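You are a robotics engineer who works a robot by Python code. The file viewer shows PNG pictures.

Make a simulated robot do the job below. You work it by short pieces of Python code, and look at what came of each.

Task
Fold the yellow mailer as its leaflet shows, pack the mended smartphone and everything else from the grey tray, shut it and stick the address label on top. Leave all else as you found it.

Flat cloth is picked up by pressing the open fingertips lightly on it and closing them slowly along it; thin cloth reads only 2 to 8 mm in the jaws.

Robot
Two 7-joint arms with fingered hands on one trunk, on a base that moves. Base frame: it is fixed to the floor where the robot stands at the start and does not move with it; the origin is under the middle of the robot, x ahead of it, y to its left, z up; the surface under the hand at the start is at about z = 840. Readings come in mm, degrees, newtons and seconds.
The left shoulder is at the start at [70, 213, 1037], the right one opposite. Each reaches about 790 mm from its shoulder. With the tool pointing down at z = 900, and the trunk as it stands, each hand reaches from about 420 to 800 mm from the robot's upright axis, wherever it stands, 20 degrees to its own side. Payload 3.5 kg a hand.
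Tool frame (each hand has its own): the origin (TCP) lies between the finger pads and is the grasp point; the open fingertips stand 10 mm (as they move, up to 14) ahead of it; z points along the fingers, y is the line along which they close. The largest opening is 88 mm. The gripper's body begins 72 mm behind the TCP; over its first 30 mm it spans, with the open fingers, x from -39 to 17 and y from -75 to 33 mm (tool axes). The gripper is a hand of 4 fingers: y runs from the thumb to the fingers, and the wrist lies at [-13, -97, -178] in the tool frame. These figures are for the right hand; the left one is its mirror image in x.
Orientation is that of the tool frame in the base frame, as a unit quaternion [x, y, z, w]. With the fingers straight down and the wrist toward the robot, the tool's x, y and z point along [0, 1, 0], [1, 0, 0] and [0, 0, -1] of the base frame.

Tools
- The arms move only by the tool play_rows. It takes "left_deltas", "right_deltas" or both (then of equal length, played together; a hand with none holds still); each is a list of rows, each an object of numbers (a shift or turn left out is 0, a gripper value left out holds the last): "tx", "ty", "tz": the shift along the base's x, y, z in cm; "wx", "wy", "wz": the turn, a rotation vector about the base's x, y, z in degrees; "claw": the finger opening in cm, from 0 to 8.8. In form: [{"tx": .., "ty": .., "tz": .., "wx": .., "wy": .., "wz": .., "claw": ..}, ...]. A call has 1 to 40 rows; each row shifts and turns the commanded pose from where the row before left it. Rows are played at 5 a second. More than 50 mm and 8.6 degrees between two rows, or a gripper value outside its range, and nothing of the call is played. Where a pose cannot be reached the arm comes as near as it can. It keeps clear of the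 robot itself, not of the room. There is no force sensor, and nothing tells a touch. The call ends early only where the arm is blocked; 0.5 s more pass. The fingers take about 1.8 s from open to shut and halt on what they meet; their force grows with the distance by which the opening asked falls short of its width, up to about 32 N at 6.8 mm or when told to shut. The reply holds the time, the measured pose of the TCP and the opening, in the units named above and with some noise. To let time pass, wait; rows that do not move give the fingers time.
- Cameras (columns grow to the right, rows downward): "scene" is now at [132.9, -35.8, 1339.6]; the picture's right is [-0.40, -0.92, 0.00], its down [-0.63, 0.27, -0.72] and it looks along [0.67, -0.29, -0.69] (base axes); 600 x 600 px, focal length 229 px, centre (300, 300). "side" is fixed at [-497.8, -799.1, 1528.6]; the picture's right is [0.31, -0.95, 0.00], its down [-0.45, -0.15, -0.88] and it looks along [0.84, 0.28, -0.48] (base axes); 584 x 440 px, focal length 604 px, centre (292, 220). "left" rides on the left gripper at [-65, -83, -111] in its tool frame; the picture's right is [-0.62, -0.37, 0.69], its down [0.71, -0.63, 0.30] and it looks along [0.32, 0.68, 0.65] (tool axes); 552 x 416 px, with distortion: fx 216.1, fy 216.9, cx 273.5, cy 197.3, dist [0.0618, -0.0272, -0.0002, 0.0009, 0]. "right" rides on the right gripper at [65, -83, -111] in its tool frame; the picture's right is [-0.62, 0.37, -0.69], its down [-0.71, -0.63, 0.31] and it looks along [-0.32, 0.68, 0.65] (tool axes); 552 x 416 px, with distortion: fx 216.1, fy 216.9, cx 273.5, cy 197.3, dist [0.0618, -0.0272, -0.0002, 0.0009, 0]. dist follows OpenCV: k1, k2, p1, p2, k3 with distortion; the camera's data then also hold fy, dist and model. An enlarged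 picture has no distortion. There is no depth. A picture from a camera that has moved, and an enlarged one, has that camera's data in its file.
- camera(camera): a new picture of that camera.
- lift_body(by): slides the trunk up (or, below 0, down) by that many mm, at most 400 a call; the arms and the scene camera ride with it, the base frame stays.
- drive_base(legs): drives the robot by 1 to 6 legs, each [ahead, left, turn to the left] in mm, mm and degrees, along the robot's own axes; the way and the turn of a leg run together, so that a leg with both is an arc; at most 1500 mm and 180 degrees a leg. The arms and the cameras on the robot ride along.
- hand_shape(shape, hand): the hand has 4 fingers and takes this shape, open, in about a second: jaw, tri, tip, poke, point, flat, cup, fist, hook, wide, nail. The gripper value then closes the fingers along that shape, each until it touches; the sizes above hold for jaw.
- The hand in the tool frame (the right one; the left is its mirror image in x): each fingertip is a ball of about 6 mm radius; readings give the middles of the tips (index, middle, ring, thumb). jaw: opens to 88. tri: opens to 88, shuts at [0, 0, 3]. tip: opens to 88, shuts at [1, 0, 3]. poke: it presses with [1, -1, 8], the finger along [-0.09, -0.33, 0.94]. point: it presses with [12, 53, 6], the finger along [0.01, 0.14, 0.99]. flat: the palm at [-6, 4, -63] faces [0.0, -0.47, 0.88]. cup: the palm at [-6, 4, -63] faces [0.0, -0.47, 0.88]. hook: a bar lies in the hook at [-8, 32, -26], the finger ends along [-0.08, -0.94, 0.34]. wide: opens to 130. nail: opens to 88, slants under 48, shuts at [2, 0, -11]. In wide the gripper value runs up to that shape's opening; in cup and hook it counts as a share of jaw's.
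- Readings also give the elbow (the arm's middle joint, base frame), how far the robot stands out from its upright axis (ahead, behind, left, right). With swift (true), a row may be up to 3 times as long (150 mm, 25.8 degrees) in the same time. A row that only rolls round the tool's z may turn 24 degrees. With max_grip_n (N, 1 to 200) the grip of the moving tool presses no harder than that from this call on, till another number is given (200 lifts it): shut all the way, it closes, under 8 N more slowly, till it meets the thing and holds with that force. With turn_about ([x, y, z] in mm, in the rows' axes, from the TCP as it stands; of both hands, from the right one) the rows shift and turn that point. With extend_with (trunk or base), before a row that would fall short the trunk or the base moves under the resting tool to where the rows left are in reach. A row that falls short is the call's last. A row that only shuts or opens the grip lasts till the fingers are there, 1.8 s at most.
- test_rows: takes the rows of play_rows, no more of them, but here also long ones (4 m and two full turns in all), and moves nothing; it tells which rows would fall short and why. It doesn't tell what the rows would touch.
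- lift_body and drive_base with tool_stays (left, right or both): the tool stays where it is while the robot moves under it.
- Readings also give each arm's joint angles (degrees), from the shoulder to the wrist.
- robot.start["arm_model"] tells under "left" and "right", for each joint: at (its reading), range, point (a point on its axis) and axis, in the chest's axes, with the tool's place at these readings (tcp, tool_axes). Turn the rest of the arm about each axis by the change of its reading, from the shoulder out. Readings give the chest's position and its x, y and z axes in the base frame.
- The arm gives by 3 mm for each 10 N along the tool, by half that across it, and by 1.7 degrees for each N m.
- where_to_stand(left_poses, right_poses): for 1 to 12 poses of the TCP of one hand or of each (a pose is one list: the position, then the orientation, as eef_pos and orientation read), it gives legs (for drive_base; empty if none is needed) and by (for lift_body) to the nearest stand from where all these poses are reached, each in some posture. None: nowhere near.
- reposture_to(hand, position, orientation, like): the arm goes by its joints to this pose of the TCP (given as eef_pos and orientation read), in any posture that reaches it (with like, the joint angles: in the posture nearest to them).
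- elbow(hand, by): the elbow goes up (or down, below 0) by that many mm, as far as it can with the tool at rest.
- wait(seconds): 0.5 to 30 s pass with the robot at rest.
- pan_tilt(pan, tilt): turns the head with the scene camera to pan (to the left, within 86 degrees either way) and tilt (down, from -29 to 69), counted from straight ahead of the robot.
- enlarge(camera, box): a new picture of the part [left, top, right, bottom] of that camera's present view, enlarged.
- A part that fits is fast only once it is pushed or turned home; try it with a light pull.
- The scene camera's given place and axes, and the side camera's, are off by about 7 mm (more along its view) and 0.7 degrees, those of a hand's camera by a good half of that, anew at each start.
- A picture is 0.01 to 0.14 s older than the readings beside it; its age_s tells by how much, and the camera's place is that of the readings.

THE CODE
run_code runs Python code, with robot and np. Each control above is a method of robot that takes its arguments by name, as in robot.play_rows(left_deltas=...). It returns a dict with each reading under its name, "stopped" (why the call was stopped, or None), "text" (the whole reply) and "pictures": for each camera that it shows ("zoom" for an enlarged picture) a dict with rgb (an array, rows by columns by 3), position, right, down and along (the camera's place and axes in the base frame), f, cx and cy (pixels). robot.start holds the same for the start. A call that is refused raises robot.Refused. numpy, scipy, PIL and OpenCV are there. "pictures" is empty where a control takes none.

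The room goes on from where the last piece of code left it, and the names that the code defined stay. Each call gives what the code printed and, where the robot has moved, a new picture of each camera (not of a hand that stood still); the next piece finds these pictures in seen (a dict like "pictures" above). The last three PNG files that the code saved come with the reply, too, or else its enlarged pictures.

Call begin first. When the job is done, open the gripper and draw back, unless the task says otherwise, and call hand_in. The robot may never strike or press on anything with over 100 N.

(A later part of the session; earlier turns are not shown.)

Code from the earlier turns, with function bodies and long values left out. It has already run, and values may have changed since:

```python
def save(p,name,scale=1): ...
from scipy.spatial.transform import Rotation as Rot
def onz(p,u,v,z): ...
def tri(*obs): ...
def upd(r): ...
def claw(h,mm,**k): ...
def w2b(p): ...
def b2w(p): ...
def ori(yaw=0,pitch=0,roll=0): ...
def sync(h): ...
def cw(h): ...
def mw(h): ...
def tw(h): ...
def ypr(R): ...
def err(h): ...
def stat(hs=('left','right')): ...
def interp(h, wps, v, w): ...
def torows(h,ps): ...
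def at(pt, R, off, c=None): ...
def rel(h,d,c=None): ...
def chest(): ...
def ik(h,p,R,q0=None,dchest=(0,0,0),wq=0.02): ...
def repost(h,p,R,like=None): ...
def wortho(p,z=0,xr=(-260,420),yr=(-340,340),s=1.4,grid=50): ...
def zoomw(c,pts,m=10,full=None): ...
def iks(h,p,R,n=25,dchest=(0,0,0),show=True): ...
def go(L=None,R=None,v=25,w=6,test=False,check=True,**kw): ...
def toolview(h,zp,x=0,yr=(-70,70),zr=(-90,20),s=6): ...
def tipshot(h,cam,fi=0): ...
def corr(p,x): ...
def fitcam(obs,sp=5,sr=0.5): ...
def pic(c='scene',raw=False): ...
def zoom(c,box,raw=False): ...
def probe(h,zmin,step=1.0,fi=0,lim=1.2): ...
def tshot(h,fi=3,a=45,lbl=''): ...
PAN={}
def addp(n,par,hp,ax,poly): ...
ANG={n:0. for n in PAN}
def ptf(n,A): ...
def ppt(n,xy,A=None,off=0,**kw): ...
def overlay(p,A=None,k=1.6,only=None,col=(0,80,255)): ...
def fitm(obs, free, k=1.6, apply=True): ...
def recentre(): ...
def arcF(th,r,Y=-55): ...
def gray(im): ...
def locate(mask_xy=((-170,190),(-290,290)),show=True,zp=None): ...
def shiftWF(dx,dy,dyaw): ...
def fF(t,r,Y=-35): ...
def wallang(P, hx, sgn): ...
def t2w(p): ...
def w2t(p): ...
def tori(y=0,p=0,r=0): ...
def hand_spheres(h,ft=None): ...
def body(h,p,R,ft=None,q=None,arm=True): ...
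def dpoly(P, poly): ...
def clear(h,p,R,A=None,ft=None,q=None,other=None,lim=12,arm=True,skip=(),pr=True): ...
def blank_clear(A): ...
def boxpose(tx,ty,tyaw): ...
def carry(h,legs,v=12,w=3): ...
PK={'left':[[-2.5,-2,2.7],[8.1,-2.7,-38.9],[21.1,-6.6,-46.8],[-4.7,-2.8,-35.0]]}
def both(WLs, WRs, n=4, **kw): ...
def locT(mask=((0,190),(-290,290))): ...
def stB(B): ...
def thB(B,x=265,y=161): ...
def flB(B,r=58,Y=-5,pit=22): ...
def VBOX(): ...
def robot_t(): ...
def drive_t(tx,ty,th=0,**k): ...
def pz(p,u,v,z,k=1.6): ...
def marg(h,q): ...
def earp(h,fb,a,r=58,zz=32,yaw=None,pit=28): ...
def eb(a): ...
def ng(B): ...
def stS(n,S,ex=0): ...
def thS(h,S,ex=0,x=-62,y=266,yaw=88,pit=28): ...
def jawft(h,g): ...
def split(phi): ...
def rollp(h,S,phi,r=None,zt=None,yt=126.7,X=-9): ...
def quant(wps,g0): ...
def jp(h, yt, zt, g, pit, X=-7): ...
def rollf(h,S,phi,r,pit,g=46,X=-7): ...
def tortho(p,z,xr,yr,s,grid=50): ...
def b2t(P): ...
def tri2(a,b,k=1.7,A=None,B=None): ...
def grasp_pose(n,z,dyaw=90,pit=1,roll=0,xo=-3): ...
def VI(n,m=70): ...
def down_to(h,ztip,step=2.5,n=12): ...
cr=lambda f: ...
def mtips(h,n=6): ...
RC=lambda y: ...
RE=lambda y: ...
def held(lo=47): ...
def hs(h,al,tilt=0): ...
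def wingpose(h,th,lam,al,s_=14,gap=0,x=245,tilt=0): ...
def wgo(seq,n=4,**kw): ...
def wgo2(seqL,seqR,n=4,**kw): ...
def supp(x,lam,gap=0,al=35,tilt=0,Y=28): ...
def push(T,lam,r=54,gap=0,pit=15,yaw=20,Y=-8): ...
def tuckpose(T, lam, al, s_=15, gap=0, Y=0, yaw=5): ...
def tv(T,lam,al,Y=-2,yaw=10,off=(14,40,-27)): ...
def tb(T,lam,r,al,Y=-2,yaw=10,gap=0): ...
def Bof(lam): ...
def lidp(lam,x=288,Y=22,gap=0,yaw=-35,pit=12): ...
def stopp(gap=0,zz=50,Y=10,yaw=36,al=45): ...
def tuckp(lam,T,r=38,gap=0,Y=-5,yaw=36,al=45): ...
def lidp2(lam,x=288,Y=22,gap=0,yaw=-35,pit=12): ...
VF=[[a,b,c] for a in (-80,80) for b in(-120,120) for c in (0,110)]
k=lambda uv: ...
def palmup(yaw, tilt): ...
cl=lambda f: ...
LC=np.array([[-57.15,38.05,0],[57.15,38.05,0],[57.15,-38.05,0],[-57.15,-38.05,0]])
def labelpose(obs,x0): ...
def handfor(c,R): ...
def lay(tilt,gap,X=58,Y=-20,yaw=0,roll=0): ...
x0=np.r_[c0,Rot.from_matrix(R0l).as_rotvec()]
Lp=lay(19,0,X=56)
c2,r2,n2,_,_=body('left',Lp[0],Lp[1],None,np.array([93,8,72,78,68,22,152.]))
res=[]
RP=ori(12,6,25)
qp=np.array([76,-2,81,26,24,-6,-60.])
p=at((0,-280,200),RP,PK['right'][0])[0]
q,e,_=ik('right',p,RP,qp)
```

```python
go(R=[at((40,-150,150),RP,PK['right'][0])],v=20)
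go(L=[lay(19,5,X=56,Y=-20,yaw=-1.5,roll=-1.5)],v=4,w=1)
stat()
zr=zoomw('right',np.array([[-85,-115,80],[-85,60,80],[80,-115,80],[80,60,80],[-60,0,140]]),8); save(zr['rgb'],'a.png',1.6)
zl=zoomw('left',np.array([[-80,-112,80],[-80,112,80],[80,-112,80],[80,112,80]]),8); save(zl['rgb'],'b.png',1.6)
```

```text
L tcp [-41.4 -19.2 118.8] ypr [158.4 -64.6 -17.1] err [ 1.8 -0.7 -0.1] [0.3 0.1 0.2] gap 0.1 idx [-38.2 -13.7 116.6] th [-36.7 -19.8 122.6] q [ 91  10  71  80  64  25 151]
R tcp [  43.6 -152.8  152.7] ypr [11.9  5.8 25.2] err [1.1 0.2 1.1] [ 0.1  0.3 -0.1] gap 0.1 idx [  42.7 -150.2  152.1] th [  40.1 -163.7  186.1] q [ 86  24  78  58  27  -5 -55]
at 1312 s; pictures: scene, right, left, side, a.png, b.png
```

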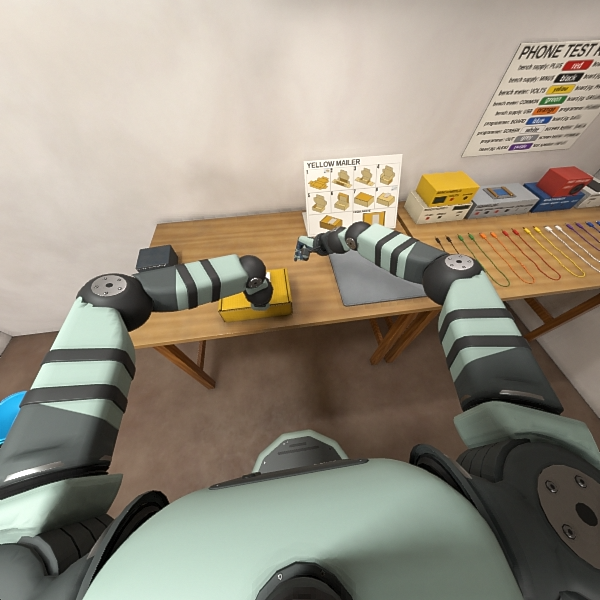

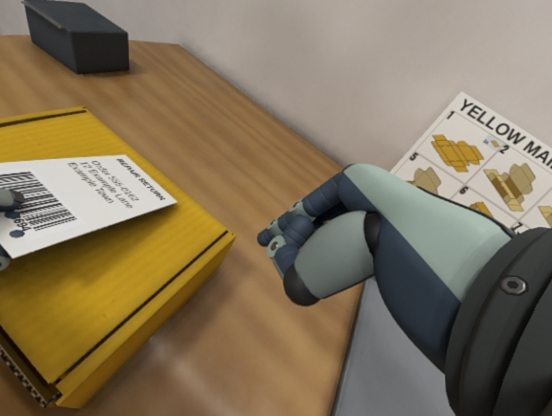

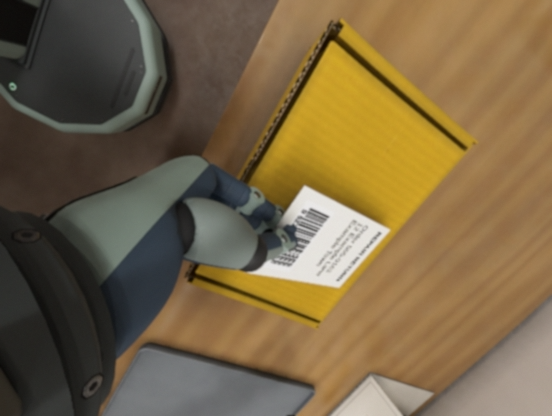

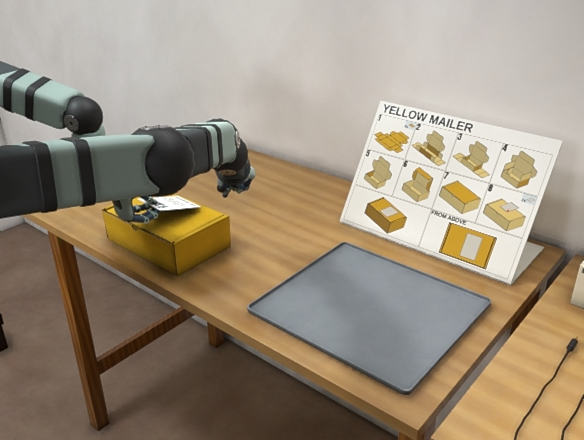

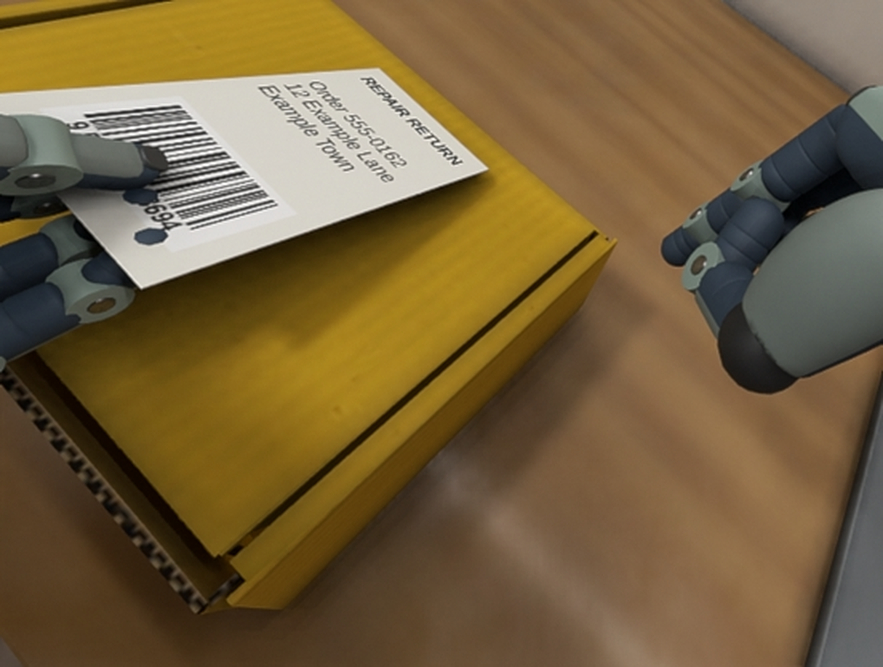

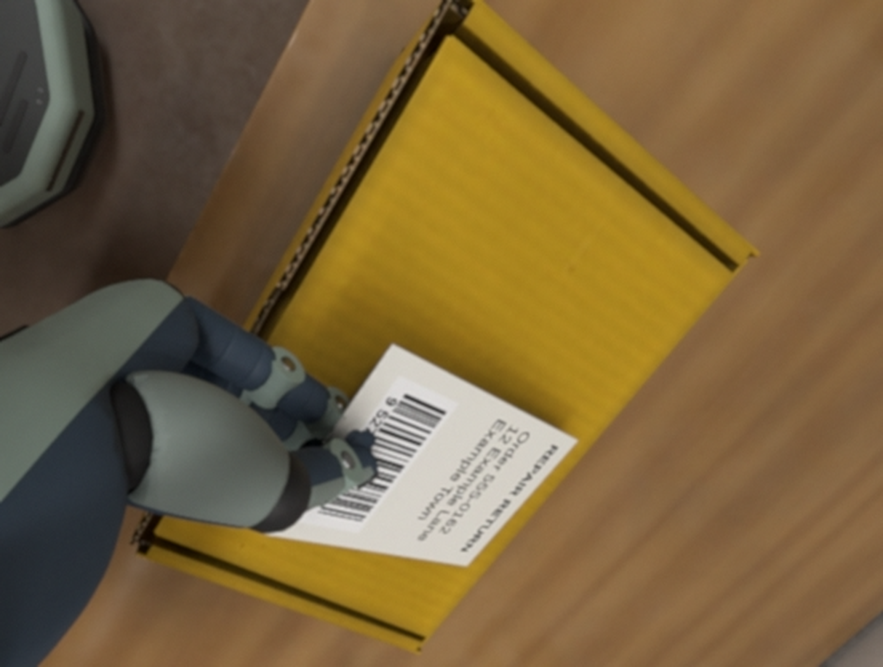

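```python
for nm,a,b in [('FL',(383,68),(578,440)),('FR',(488,170),(468,567)),('boxRR',(617,241),(420,651)),('lidRR',(595,231),(425,637)),('lidFR',(218,556),(158,535))]:
    X,e=tri((zr,*k(a)),(zl,*k(b))); print(nm,b2w(X).round(1),e)
obs=[(zl,0,(392,344),1),(zl,1,(578,440),1),(zl,2,(468,567),1),(zr,1,(383,68),1),(zr,2,(488,170),1),(zr,3,(141,289),1)]
for o in (obs[:3],obs[3:],obs):
    c,Rl,res=labelpose(o,x0); print(c.round(1),Rot.from_matrix(Rl).as_euler('ZYX',degrees=True).round(1),res.round(1)); print((LC@Rl.T+c).round(1))
```

```text
FL [63.6 21.1 82.6] [0.4, 0.4]
FR [ 60.4 -57.1  82.8] [0.2, 0.2]
boxRR [  84.3 -122.1   71.5] [0.8, 0.8]
lidRR [  79.1 -111.1   73.1] [0.8, 0.8]
lidFR [ -71.8 -111.3   70.8] [0.8, 0.8]
[  1.8 -16.3 106.1] [-0.  17.9  1.2] [ 0.  0. -0. -0. -0. -0.]
[[-52.3  21.8 124.4]
 [ 56.4  21.8  89.2]
 [ 55.9 -54.3  87.7]
 [-52.8 -54.3 122.9]]
[  6.5 -18.   99.4] [-1.  15.9  2.1] [-0.  0. -0. -0.  0. -0.]
[[-47.4  20.9 116.4]
 [ 62.5  19.   85.1]
 [ 60.4 -57.   82.5]
 [-49.5 -55.1 113.7]]
[  6.2 -17.8  99. ] [-0.6 15.6  1.1] [ 0.7 -0.4 -1.   2.1  0.4 -0.7 -1.3  0.6 -0.3 -0.9  0.3  0.2]
[[-48.3  20.9 115.1]
 [ 61.8  19.6  84.3]
 [ 60.6 -56.4  82.9]
 [-49.5 -55.2 113.6]]
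at 1312 s; pictures: none, as the robot has not moved
```

```python
go(L=[lay(19,-0.5,X=55,Y=-21.5,yaw=-1.5,roll=-2.2)],v=2,w=1)
go(R=[at((47,-90,125),RP,PK['right'][0]),at((47,-36,112),RP,PK['right'][0])],v=10)
stat()
zr=zoom('right',[40,120,340,346]); save(zr['rgb'],'a.png',1.6)
zl=zoomw('left',np.array([[-80,-112,80],[-80,60,80],[80,-112,80],[80,60,80]]),8); save(zl['rgb'],'b.png',1.6)
```

```text
L tcp [-44.4 -18.8 114.6] ypr [160.4 -65.2 -14.7] err [-0.2  1.2  1.1] [-0.1 -0.2 -0.2] gap 0.1 idx [-41.2 -13.3 112.3] th [-40.2 -18.8 119.1] q [ 90  10  70  81  63  26 151]
R tcp [ 48.2 -38.1 113.2] ypr [11.9  5.8 25.2] err [-1.3  0.8 -0.4] [ 0.1  0.3 -0.1] gap 0.1 idx [ 47.3 -35.5 112.6] th [ 44.7 -49.  146.6] q [ 80   1  74  36  23  -6 -52]
at 1317 s; pictures: scene, right, left, side, a.png, b.png
```

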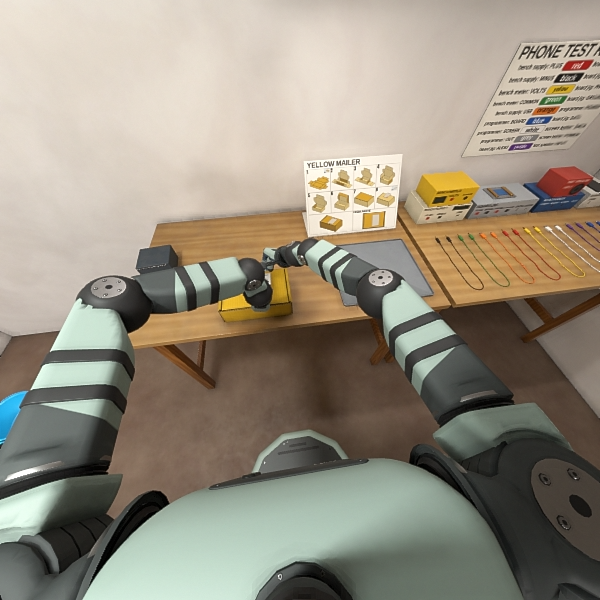

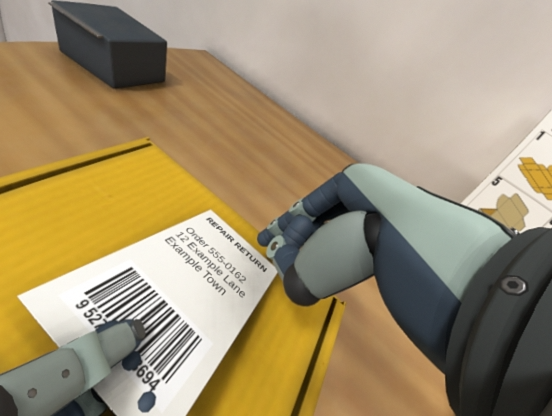

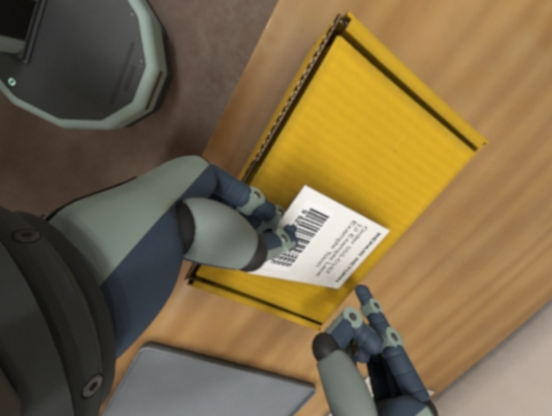

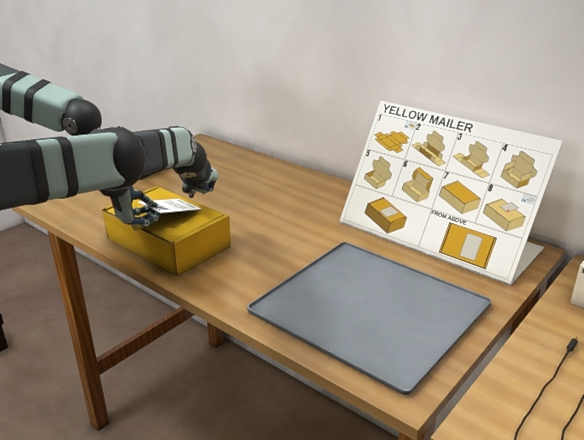

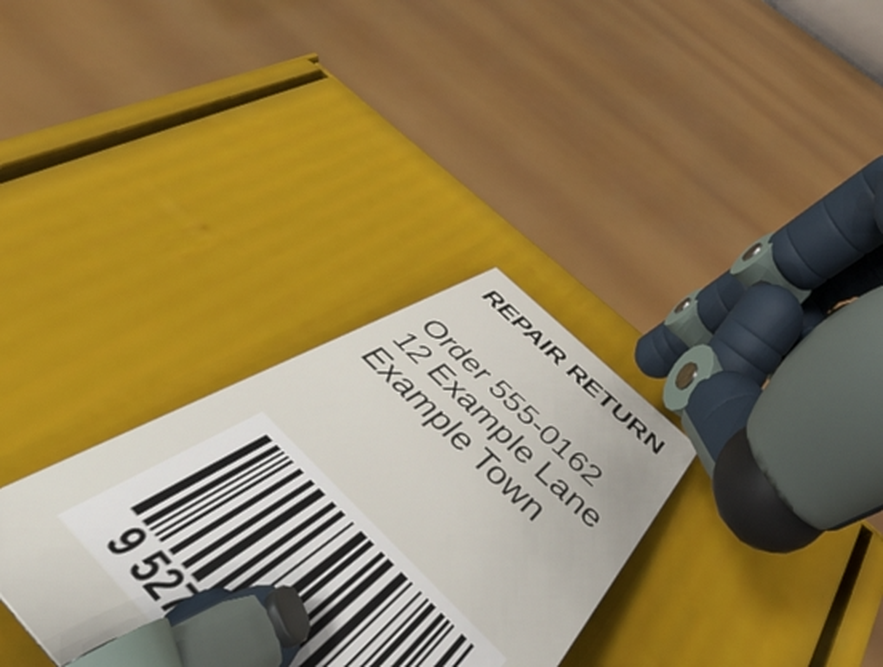

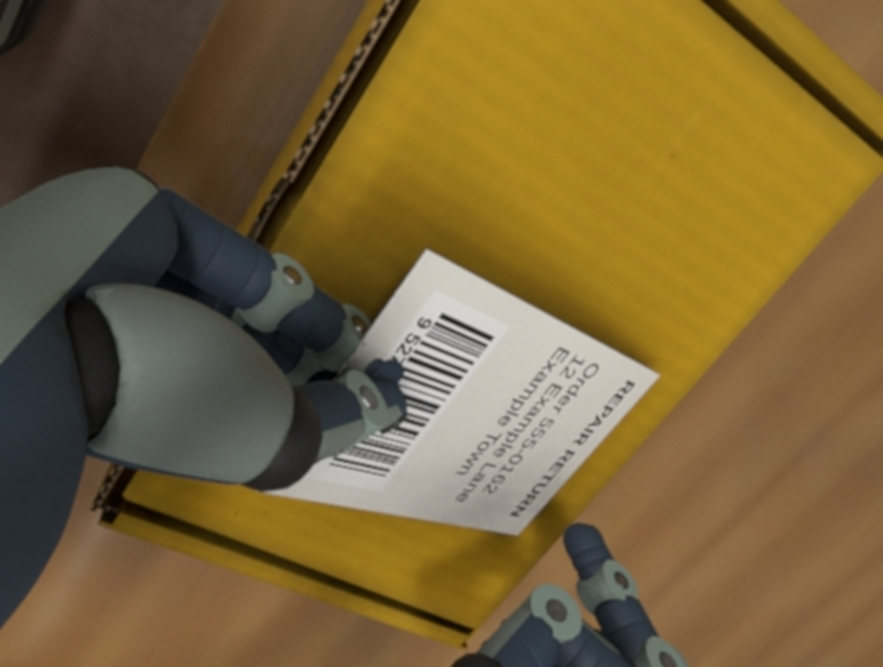

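```python
for nm,a,b in [('FL',(496,267),(660,376)),('tip',(655,357),(583,541)),('speck',(205,228),(673,155))]:
    X,e=tri((zr,*k(a)),(zl,*k(b))); print(nm,b2w(X).round(1),e)
obs=[(zl,0,(428,249),1),(zl,1,(660,376),1),(zl,2,(517,535),1),(zr,1,(496,267),1)]
for o in (obs[:3],obs):
    c,Rl,res=labelpose(o,x0); print(c.round(1),Rot.from_matrix(Rl).as_euler('ZYX',degrees=True).round(1),res.round(1)); print((LC@Rl.T+c).round(1))
print(b2w(onz(zr,*k((328,78)),840+81)),b2w(onz(zr,*k((316,55)),840+80)))
```

```text
FL [62.8 17.2 76.2] [0.8, 0.8]
tip [ 54.4 -37.4 103.9] [1.1, 1.1]
speck [17.6 76.6 68.6] [1.3, 1.3]
[  1.6 -18.3 100.1] [-1.5 17.7  0.3] [ 0.  0.  0. -0. -0. -0.]
[[-51.8  21.2 117.7]
 [ 57.1  18.3  83. ]
 [ 55.  -57.7  82.6]
 [-53.9 -54.9 117.3]]
[  5.2 -19.7  94.3] [-1.8 16.2 -0.5] [ 0.1 -0.1 -2.3  1.   0.8 -0.6 -0.1 -1.5]
[[-48.5  20.1 109.9]
 [ 61.2  16.6  78.1]
 [ 59.  -59.5  78.7]
 [-50.8 -56.  110.6]]
[ 71.  100.7  81. ] [ 75.7 112.6  80. ]
at 1317 s; pictures: none, as the robot has not moved
```

```python
go(L=[lay(19.5,-4,X=55,Y=-21.5,yaw=-0.5,roll=-2.2)],v=1.5,w=1)
go(R=[at((47,-30,96),RP,PK['right'][0])],v=4)
stat()
zr=zoom('right',[40,120,340,346]); save(zr['rgb'],'a.png',1.6)
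zl=zoomw('left',np.array([[-80,-112,80],[-80,60,80],[80,-112,80],[80,60,80]]),8); save(zl['rgb'],'b.png',1.6)
zs=zoom('side',[100,165,240,270]); save(zs['rgb'],'c.png',1.6)
```

```text
L tcp [-44.2 -20.6 110. ] ypr [161.9 -64.6 -14.4] err [-0.2  1.1 -0.8] [-0.1 -0.1 -0. ] gap 0.1 idx [-41.1 -15.1 107.6] th [-39.9 -20.5 114.5] q [ 90  10  71  79  64  25 152]
R tcp [ 49.1 -31.7  98.1] ypr [11.9  5.7 25.1] err [-0.5  1.3  0.5] [ 0.   0.3 -0.1] gap 0.1 idx [ 48.2 -29.1  97.5] th [ 45.6 -42.5 131.5] q [ 78  -2  73  30  22  -8 -52]
at 1319 s; pictures: scene, right, left, side, a.png, b.png, c.png
```

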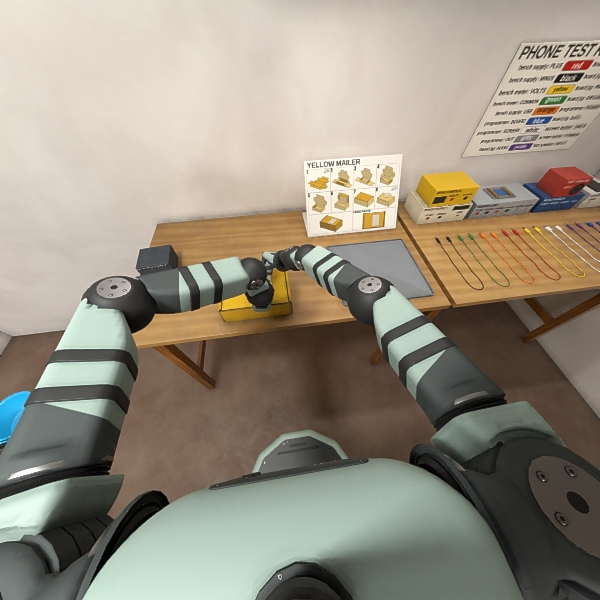

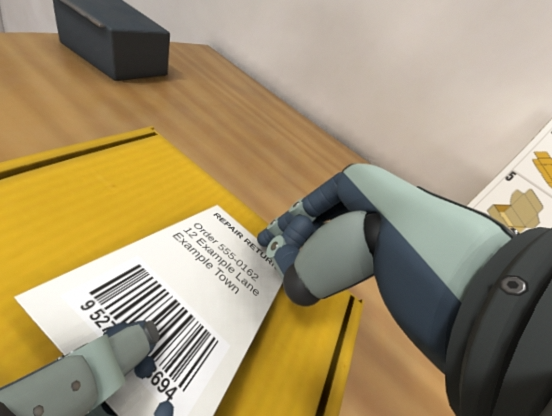

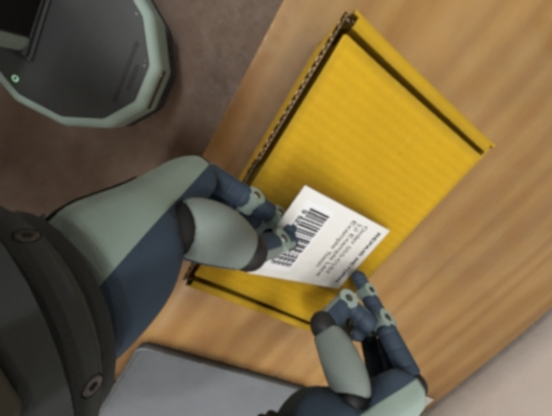

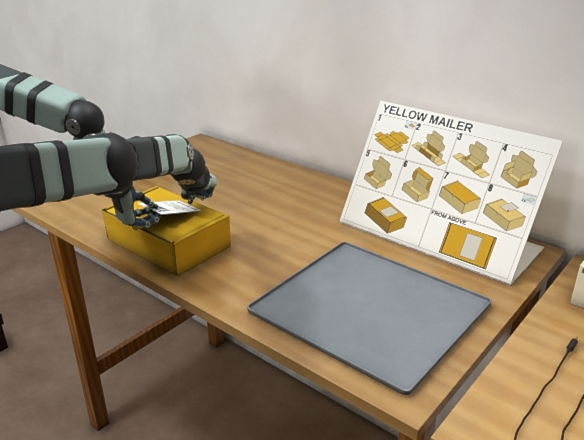

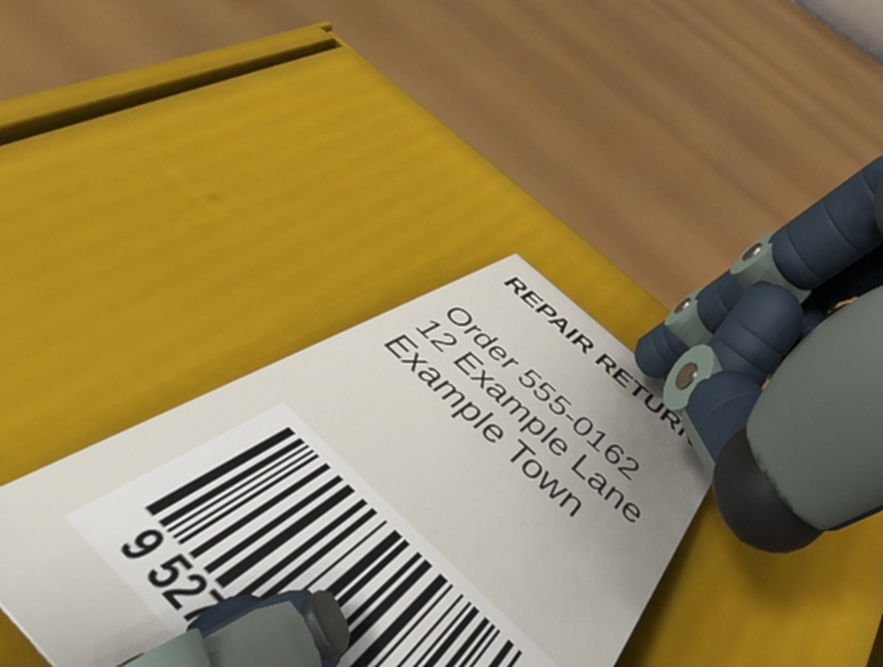

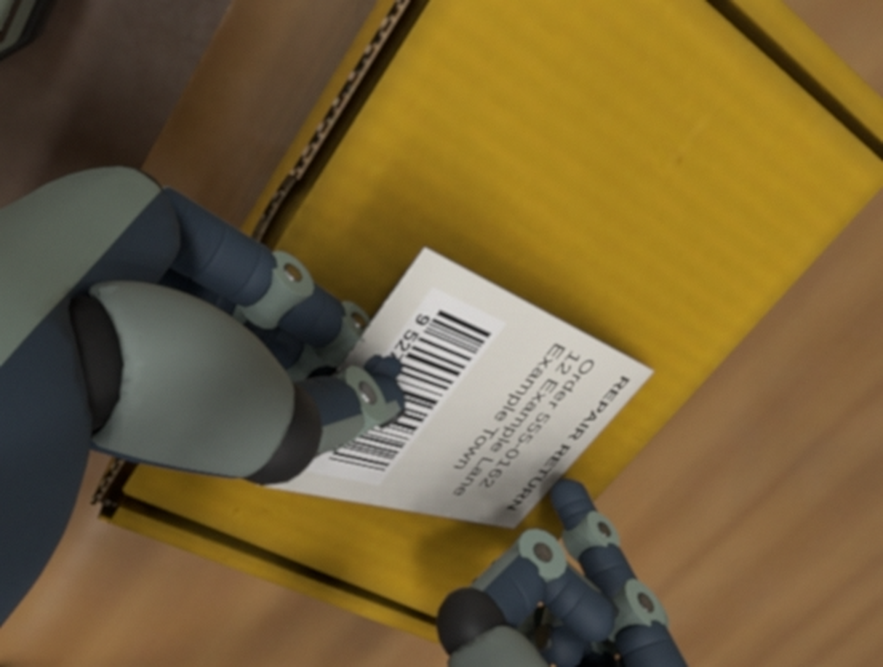

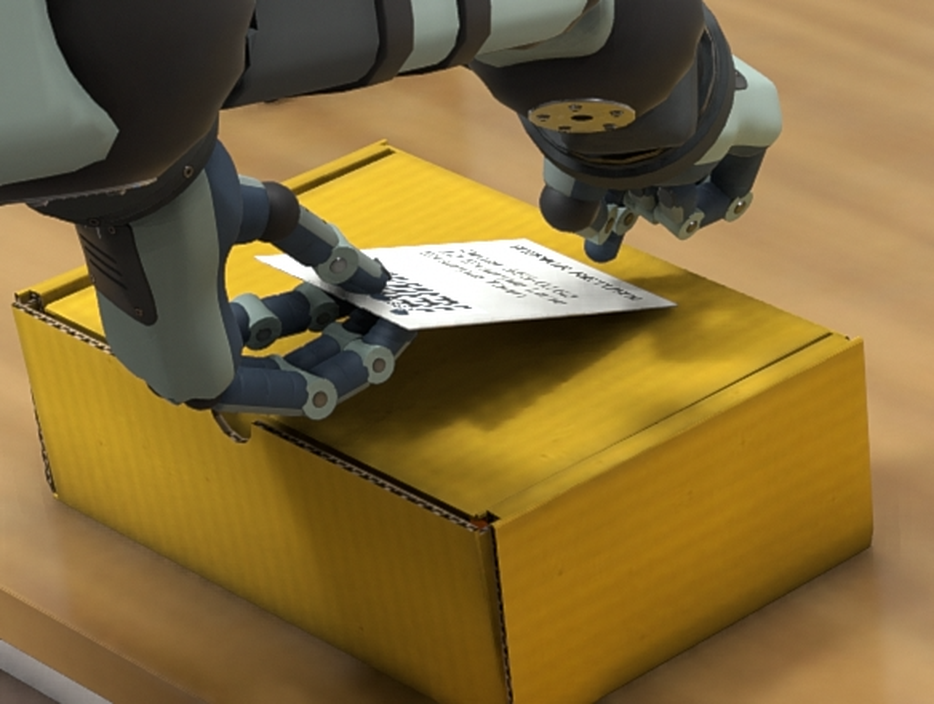

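```python
for z in (91,89,87.5):
    go(R=[at((45,-29,z),RP,PK['right'][0])],v=2); stat()
zr=zoom('right',[40,120,340,346]); save(zr['rgb'],'a.png',1.6)
zl=zoomw('left',np.array([[-80,-112,80],[-80,60,80],[80,-112,80],[80,60,80]]),8); save(zl['rgb'],'b.png',1.6)
zs=zoom('side',[100,165,240,270]); save(zs['rgb'],'c.png',1.6)
```

```text
L tcp [-44.2 -20.6 110. ] ypr [161.9 -64.6 -14.4] err [-0.2  1.1 -0.8] [-0.1 -0.1 -0. ] gap 0.1 idx [-41.1 -15.1 107.6] th [-39.9 -20.5 114.5] q [ 90  10  71  79  64  25 152]
R tcp [ 47.  -30.8  91.9] ypr [11.9  5.8 25.2] err [-0.5  1.2 -0.7] [ 0.1  0.3 -0.1] gap 0.1 idx [ 46.1 -28.2  91.3] th [ 43.5 -41.6 125.3] q [ 78  -2  73  30  21  -8 -52]
L tcp [-44.2 -20.6 110. ] ypr [161.9 -64.6 -14.4] err [-0.2  1.1 -0.8] [-0.1 -0.1 -0. ] gap 0.1 idx [-41.1 -15.1 107.6] th [-39.9 -20.5 114.5] q [ 90  10  71  79  64  25 152]
R tcp [ 47.5 -32.8  90.4] ypr [11.9  5.8 25.2] err [-0.  -0.9 -0.2] [ 0.1  0.3 -0.1] gap 0.1 idx [ 46.6 -30.2  89.8] th [ 44.  -43.7 123.8] q [ 77  -3  72  29  21  -8 -52]
L tcp [-44.3 -20.5 110.1] ypr [161.7 -64.7 -14.4] err [-0.3  1.1 -0.7] [-0.1 -0.2 -0.1] gap 0.1 idx [-41.9 -15.4 108. ] th [-40.6 -20.2 114.3] q [ 90  10  71  79  64  25 152]
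R tcp [ 47.9 -32.1  90.2] ypr [12.   5.9 25.2] err [ 0.3 -0.2  1.1] [0.2 0.1 0.1] gap 0.1 idx [ 47.  -29.5  89.6] th [ 44.3 -43.  123.6] q [ 77  -3  72  29  21  -8 -52]
at 1321 s; pictures: scene, right, side, a.png, b.png, c.png
```

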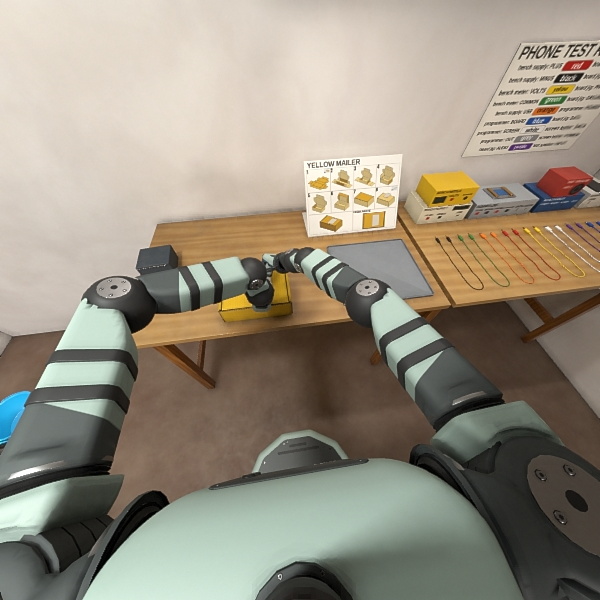

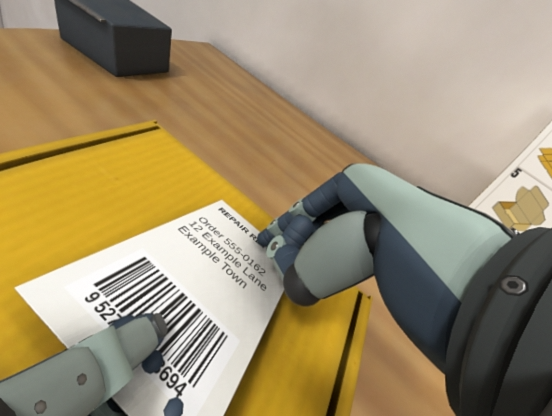

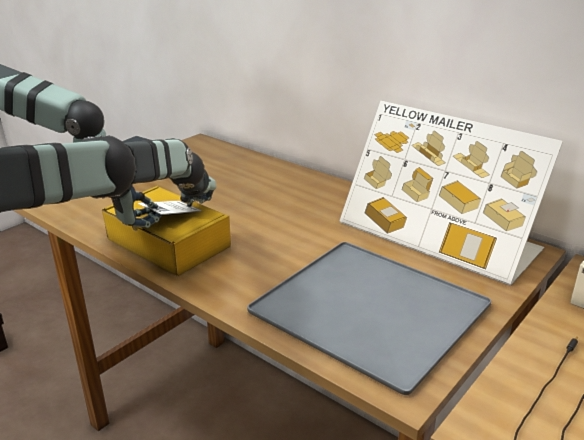

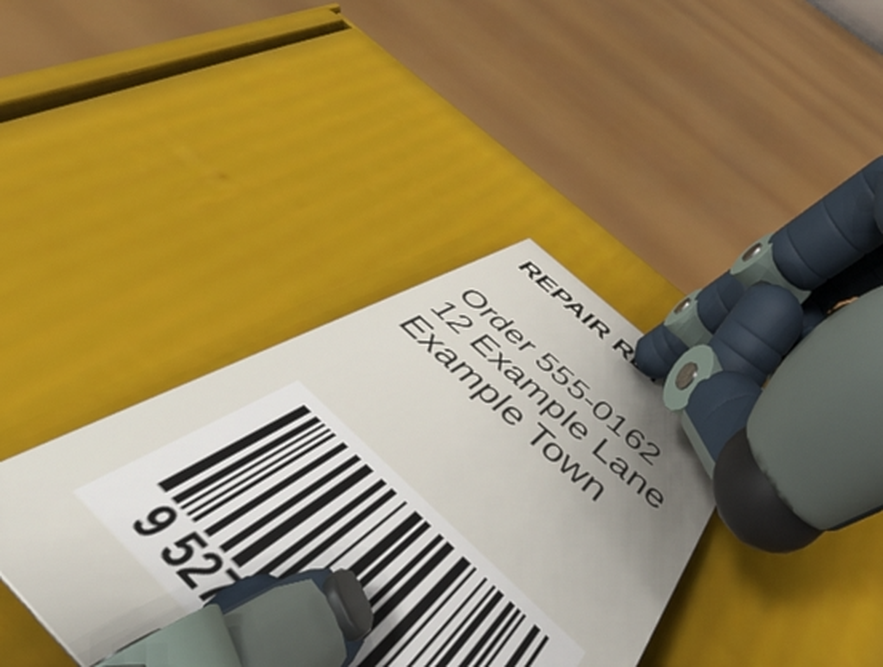

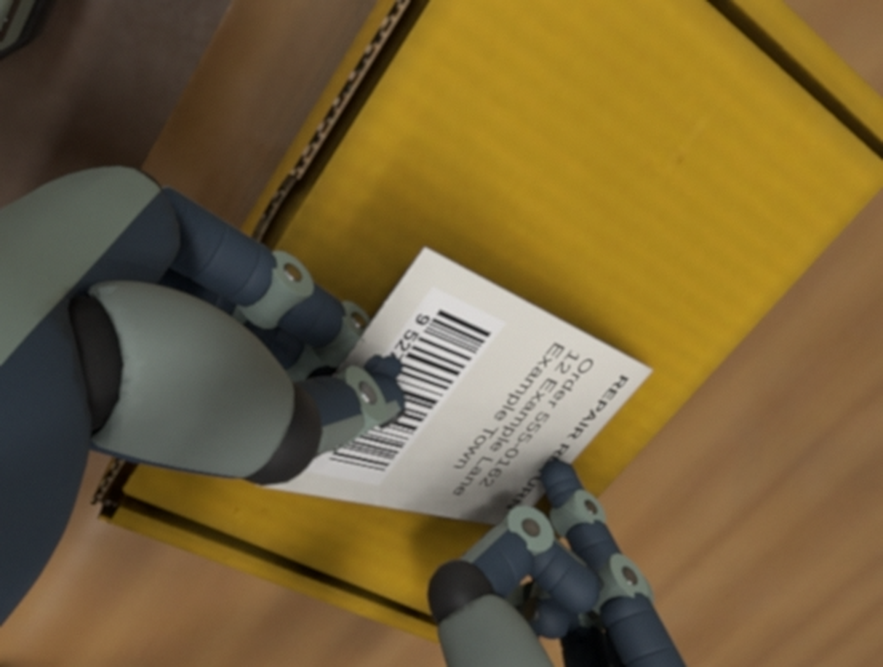

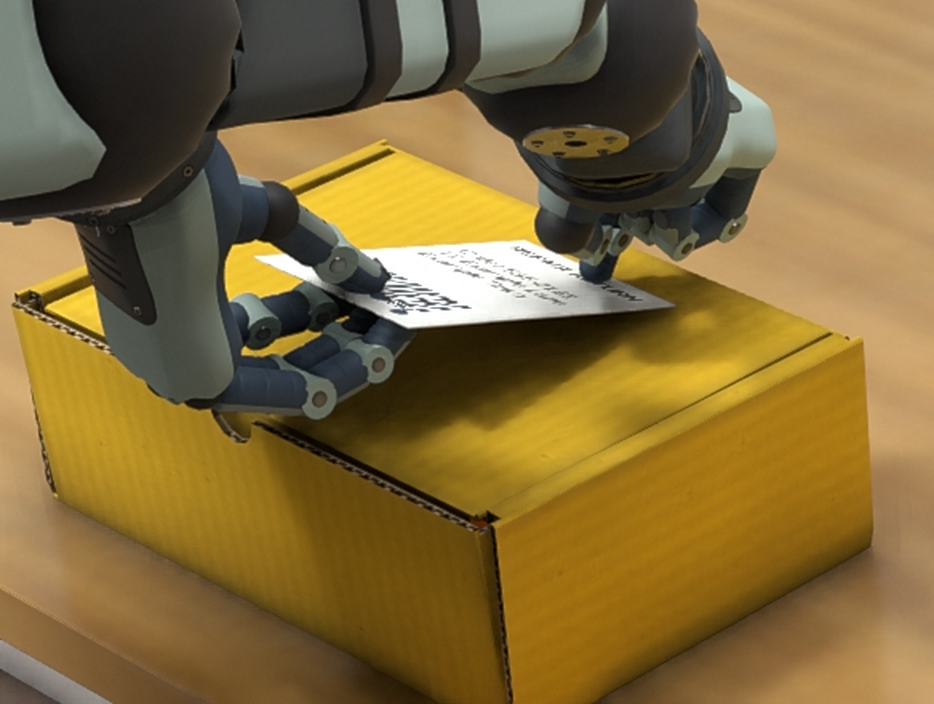

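```python
go(R=[at((45,-29,86),RP,PK['right'][0])],v=2)
go(L=[rel('left',(0,0,2))],v=2)
claw('left',10); stat()
zs=zoom('side',[100,165,240,270]); save(zs['rgb'],'c.png',1.6)
```

```text
L tcp [-43.8 -20.6 113.4] ypr [161.7 -64.7 -14.4] err [0.1 1.1 0.6] [-0.1 -0.2 -0.1] gap 11.6 idx [-46.7 -14.3 102.2] th [-37.7 -22.3 124.9] q [ 90   9  71  79  63  25 152]
R tcp [ 47.5 -31.8  90. ] ypr [12.   5.8 25.3] err [0.  0.1 2.4] [ 0.2  0.2 -0. ] gap 0.1 idx [ 47.3 -28.9  88. ] th [ 44.  -42.8 123.4] q [ 75  -4  78  25  23  -8 -59]
at 1324 s; pictures: scene, left, side, c.png
```

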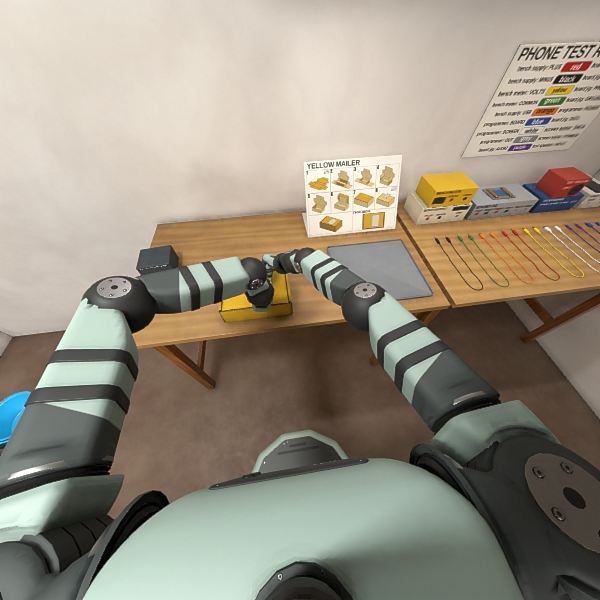

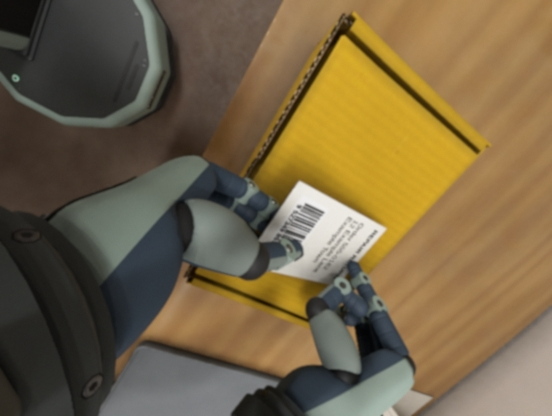

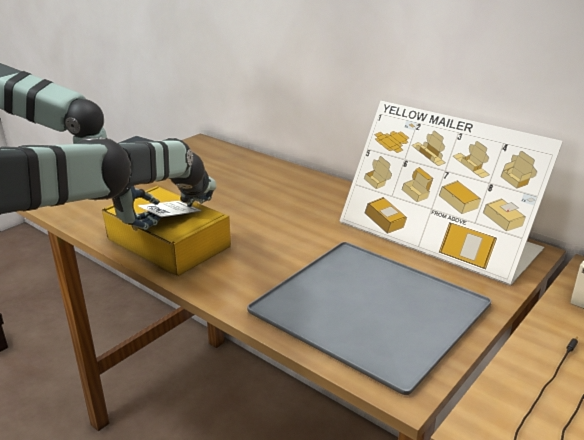

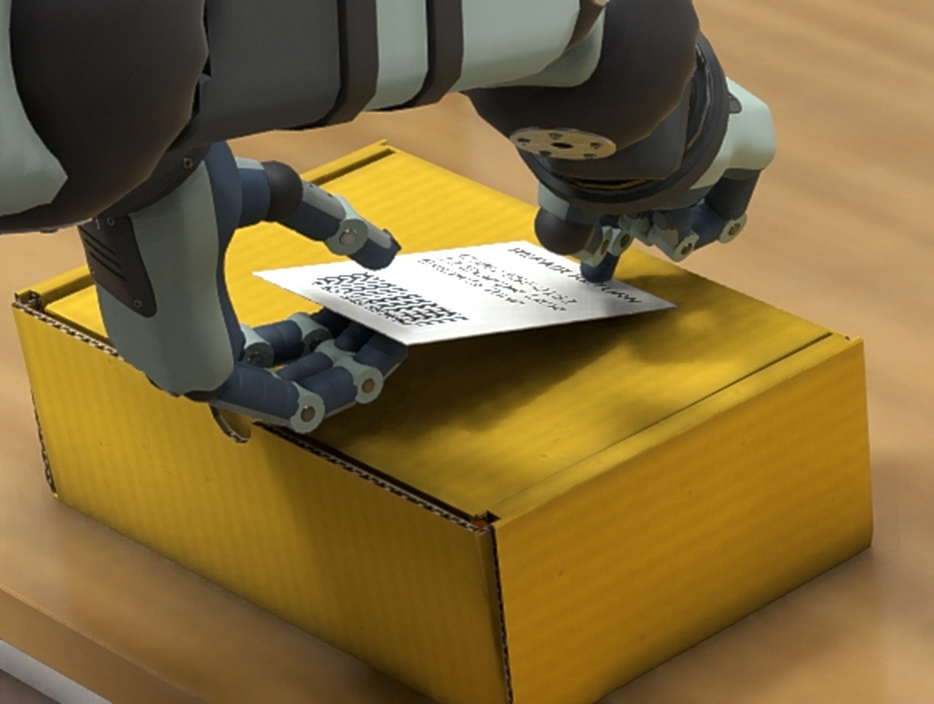

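```python
go(L=[rel('left',(-32,0,1))],v=2.5); stat()
zs=zoom('side',[100,165,240,270]); save(zs['rgb'],'c.png',1.6)
zl=zoomw('left',np.array([[-80,-112,80],[-80,112,80],[80,-112,80],[80,112,80]]),8); save(zl['rgb'],'b.png',1.6)
pr=pic('right'); save(pr['rgb'],'a.png',1.6)
```

```text
L tcp [-75.2 -21.4 115.5] ypr [161.7 -64.6 -14.5] err [0.8 0.3 1.7] [-0.  -0.1 -0.1] gap 9.6 idx [-75.8 -14.7 104.5] th [-67.4 -22.5 124.2] q [ 90  11  71  88  67  28 159]
R tcp [ 47.3 -30.6  88.8] ypr [12.1  5.8 25.2] err [-0.2  1.3  1.2] [0.1 0.2 0.1] gap 0.1 idx [ 44.5 -28.7  87.1] th [ 42.4 -41.4 122.5] q [ 75  -4  78  25  23  -8 -59]
at 1326 s; pictures: scene, left, side, c.png, b.png, a.png
```

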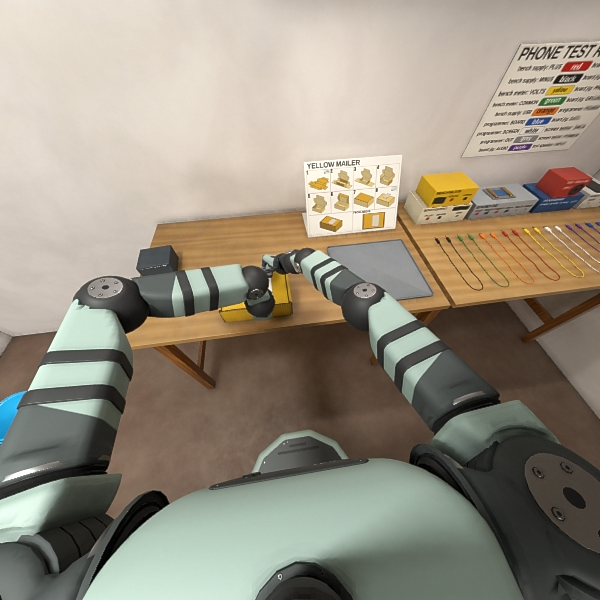

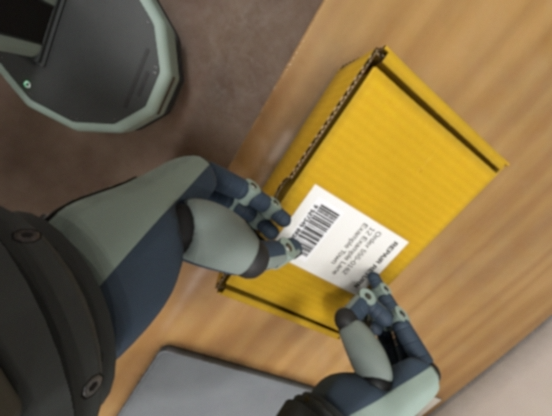

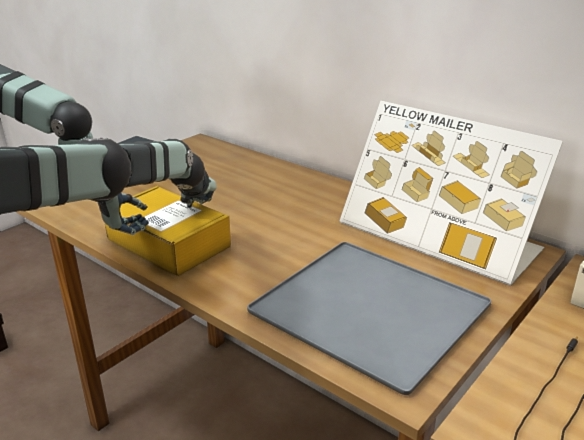

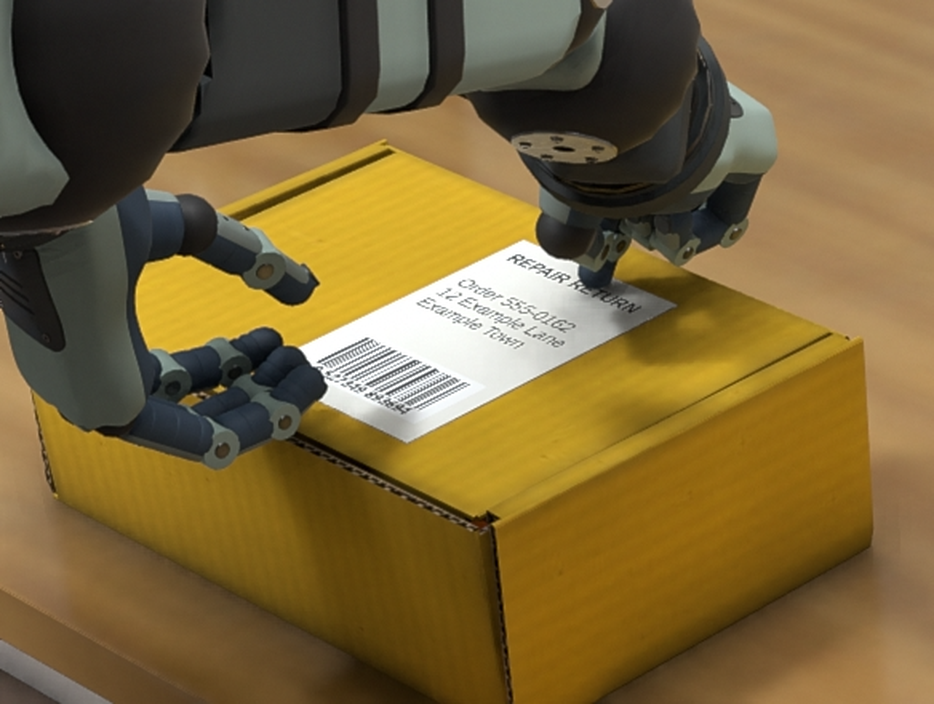

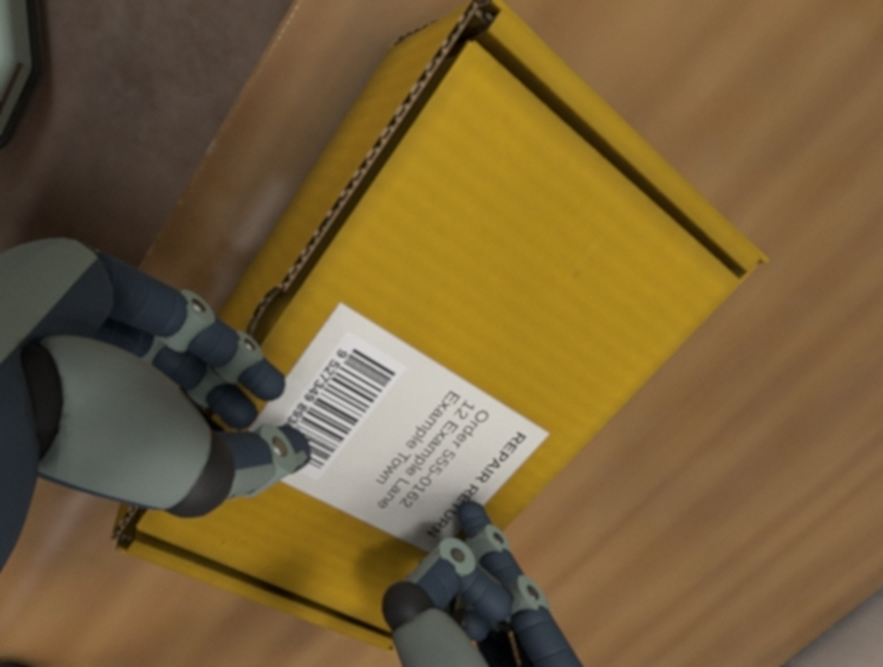

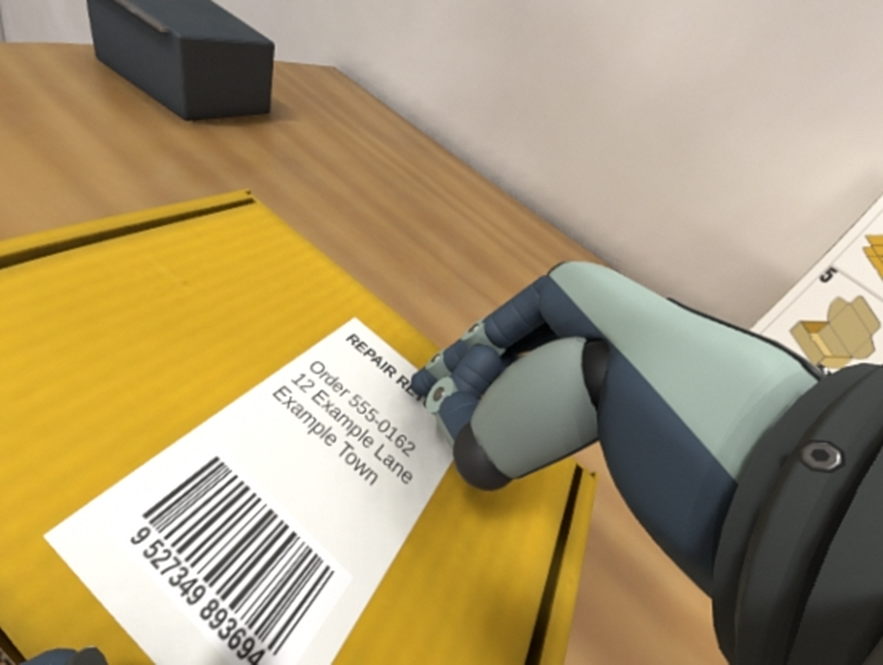

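```python
p,R=cw('left')
go(L=[(p+[-8,10,40],R),(p+[-8,170,90],R)],test=True)
go(L=[(p+[-8,10,40],R),(p+[-8,170,90],R)],v=15); stat()
zs=zoom('side',[100,165,240,270]); save(wortho(zs,79,(-110,110),(-140,140),3.2,20),'a.png')
zc=zoomw('scene',VF,8); save(wortho(zc,79,(-110,110),(-140,140),3.2,20),'b.png')
```

```text
9 rows: ok
L tcp [-84.3 147.3 204.6] ypr [161.7 -64.7 -14.4] err [-0.4 -1.   0.8] [-0.1 -0.2 -0.1] gap 9.6 idx [-84.9 154.  193.6] th [-76.5 146.2 213.3] q [103  44  74 109  70  21 146]
R tcp [ 49.1 -32.1  88.5] ypr [11.9  5.8 25.1] err [ 1.6 -0.1  0.9] [ 0.1  0.2 -0.1] gap 0.1 idx [ 50.6 -28.8  87.2] th [ 45.9 -43.4 121.9] q [ 76  -4  78  26  23  -8 -58]
at 1330 s; pictures: scene, left, side, a.png, b.png
```

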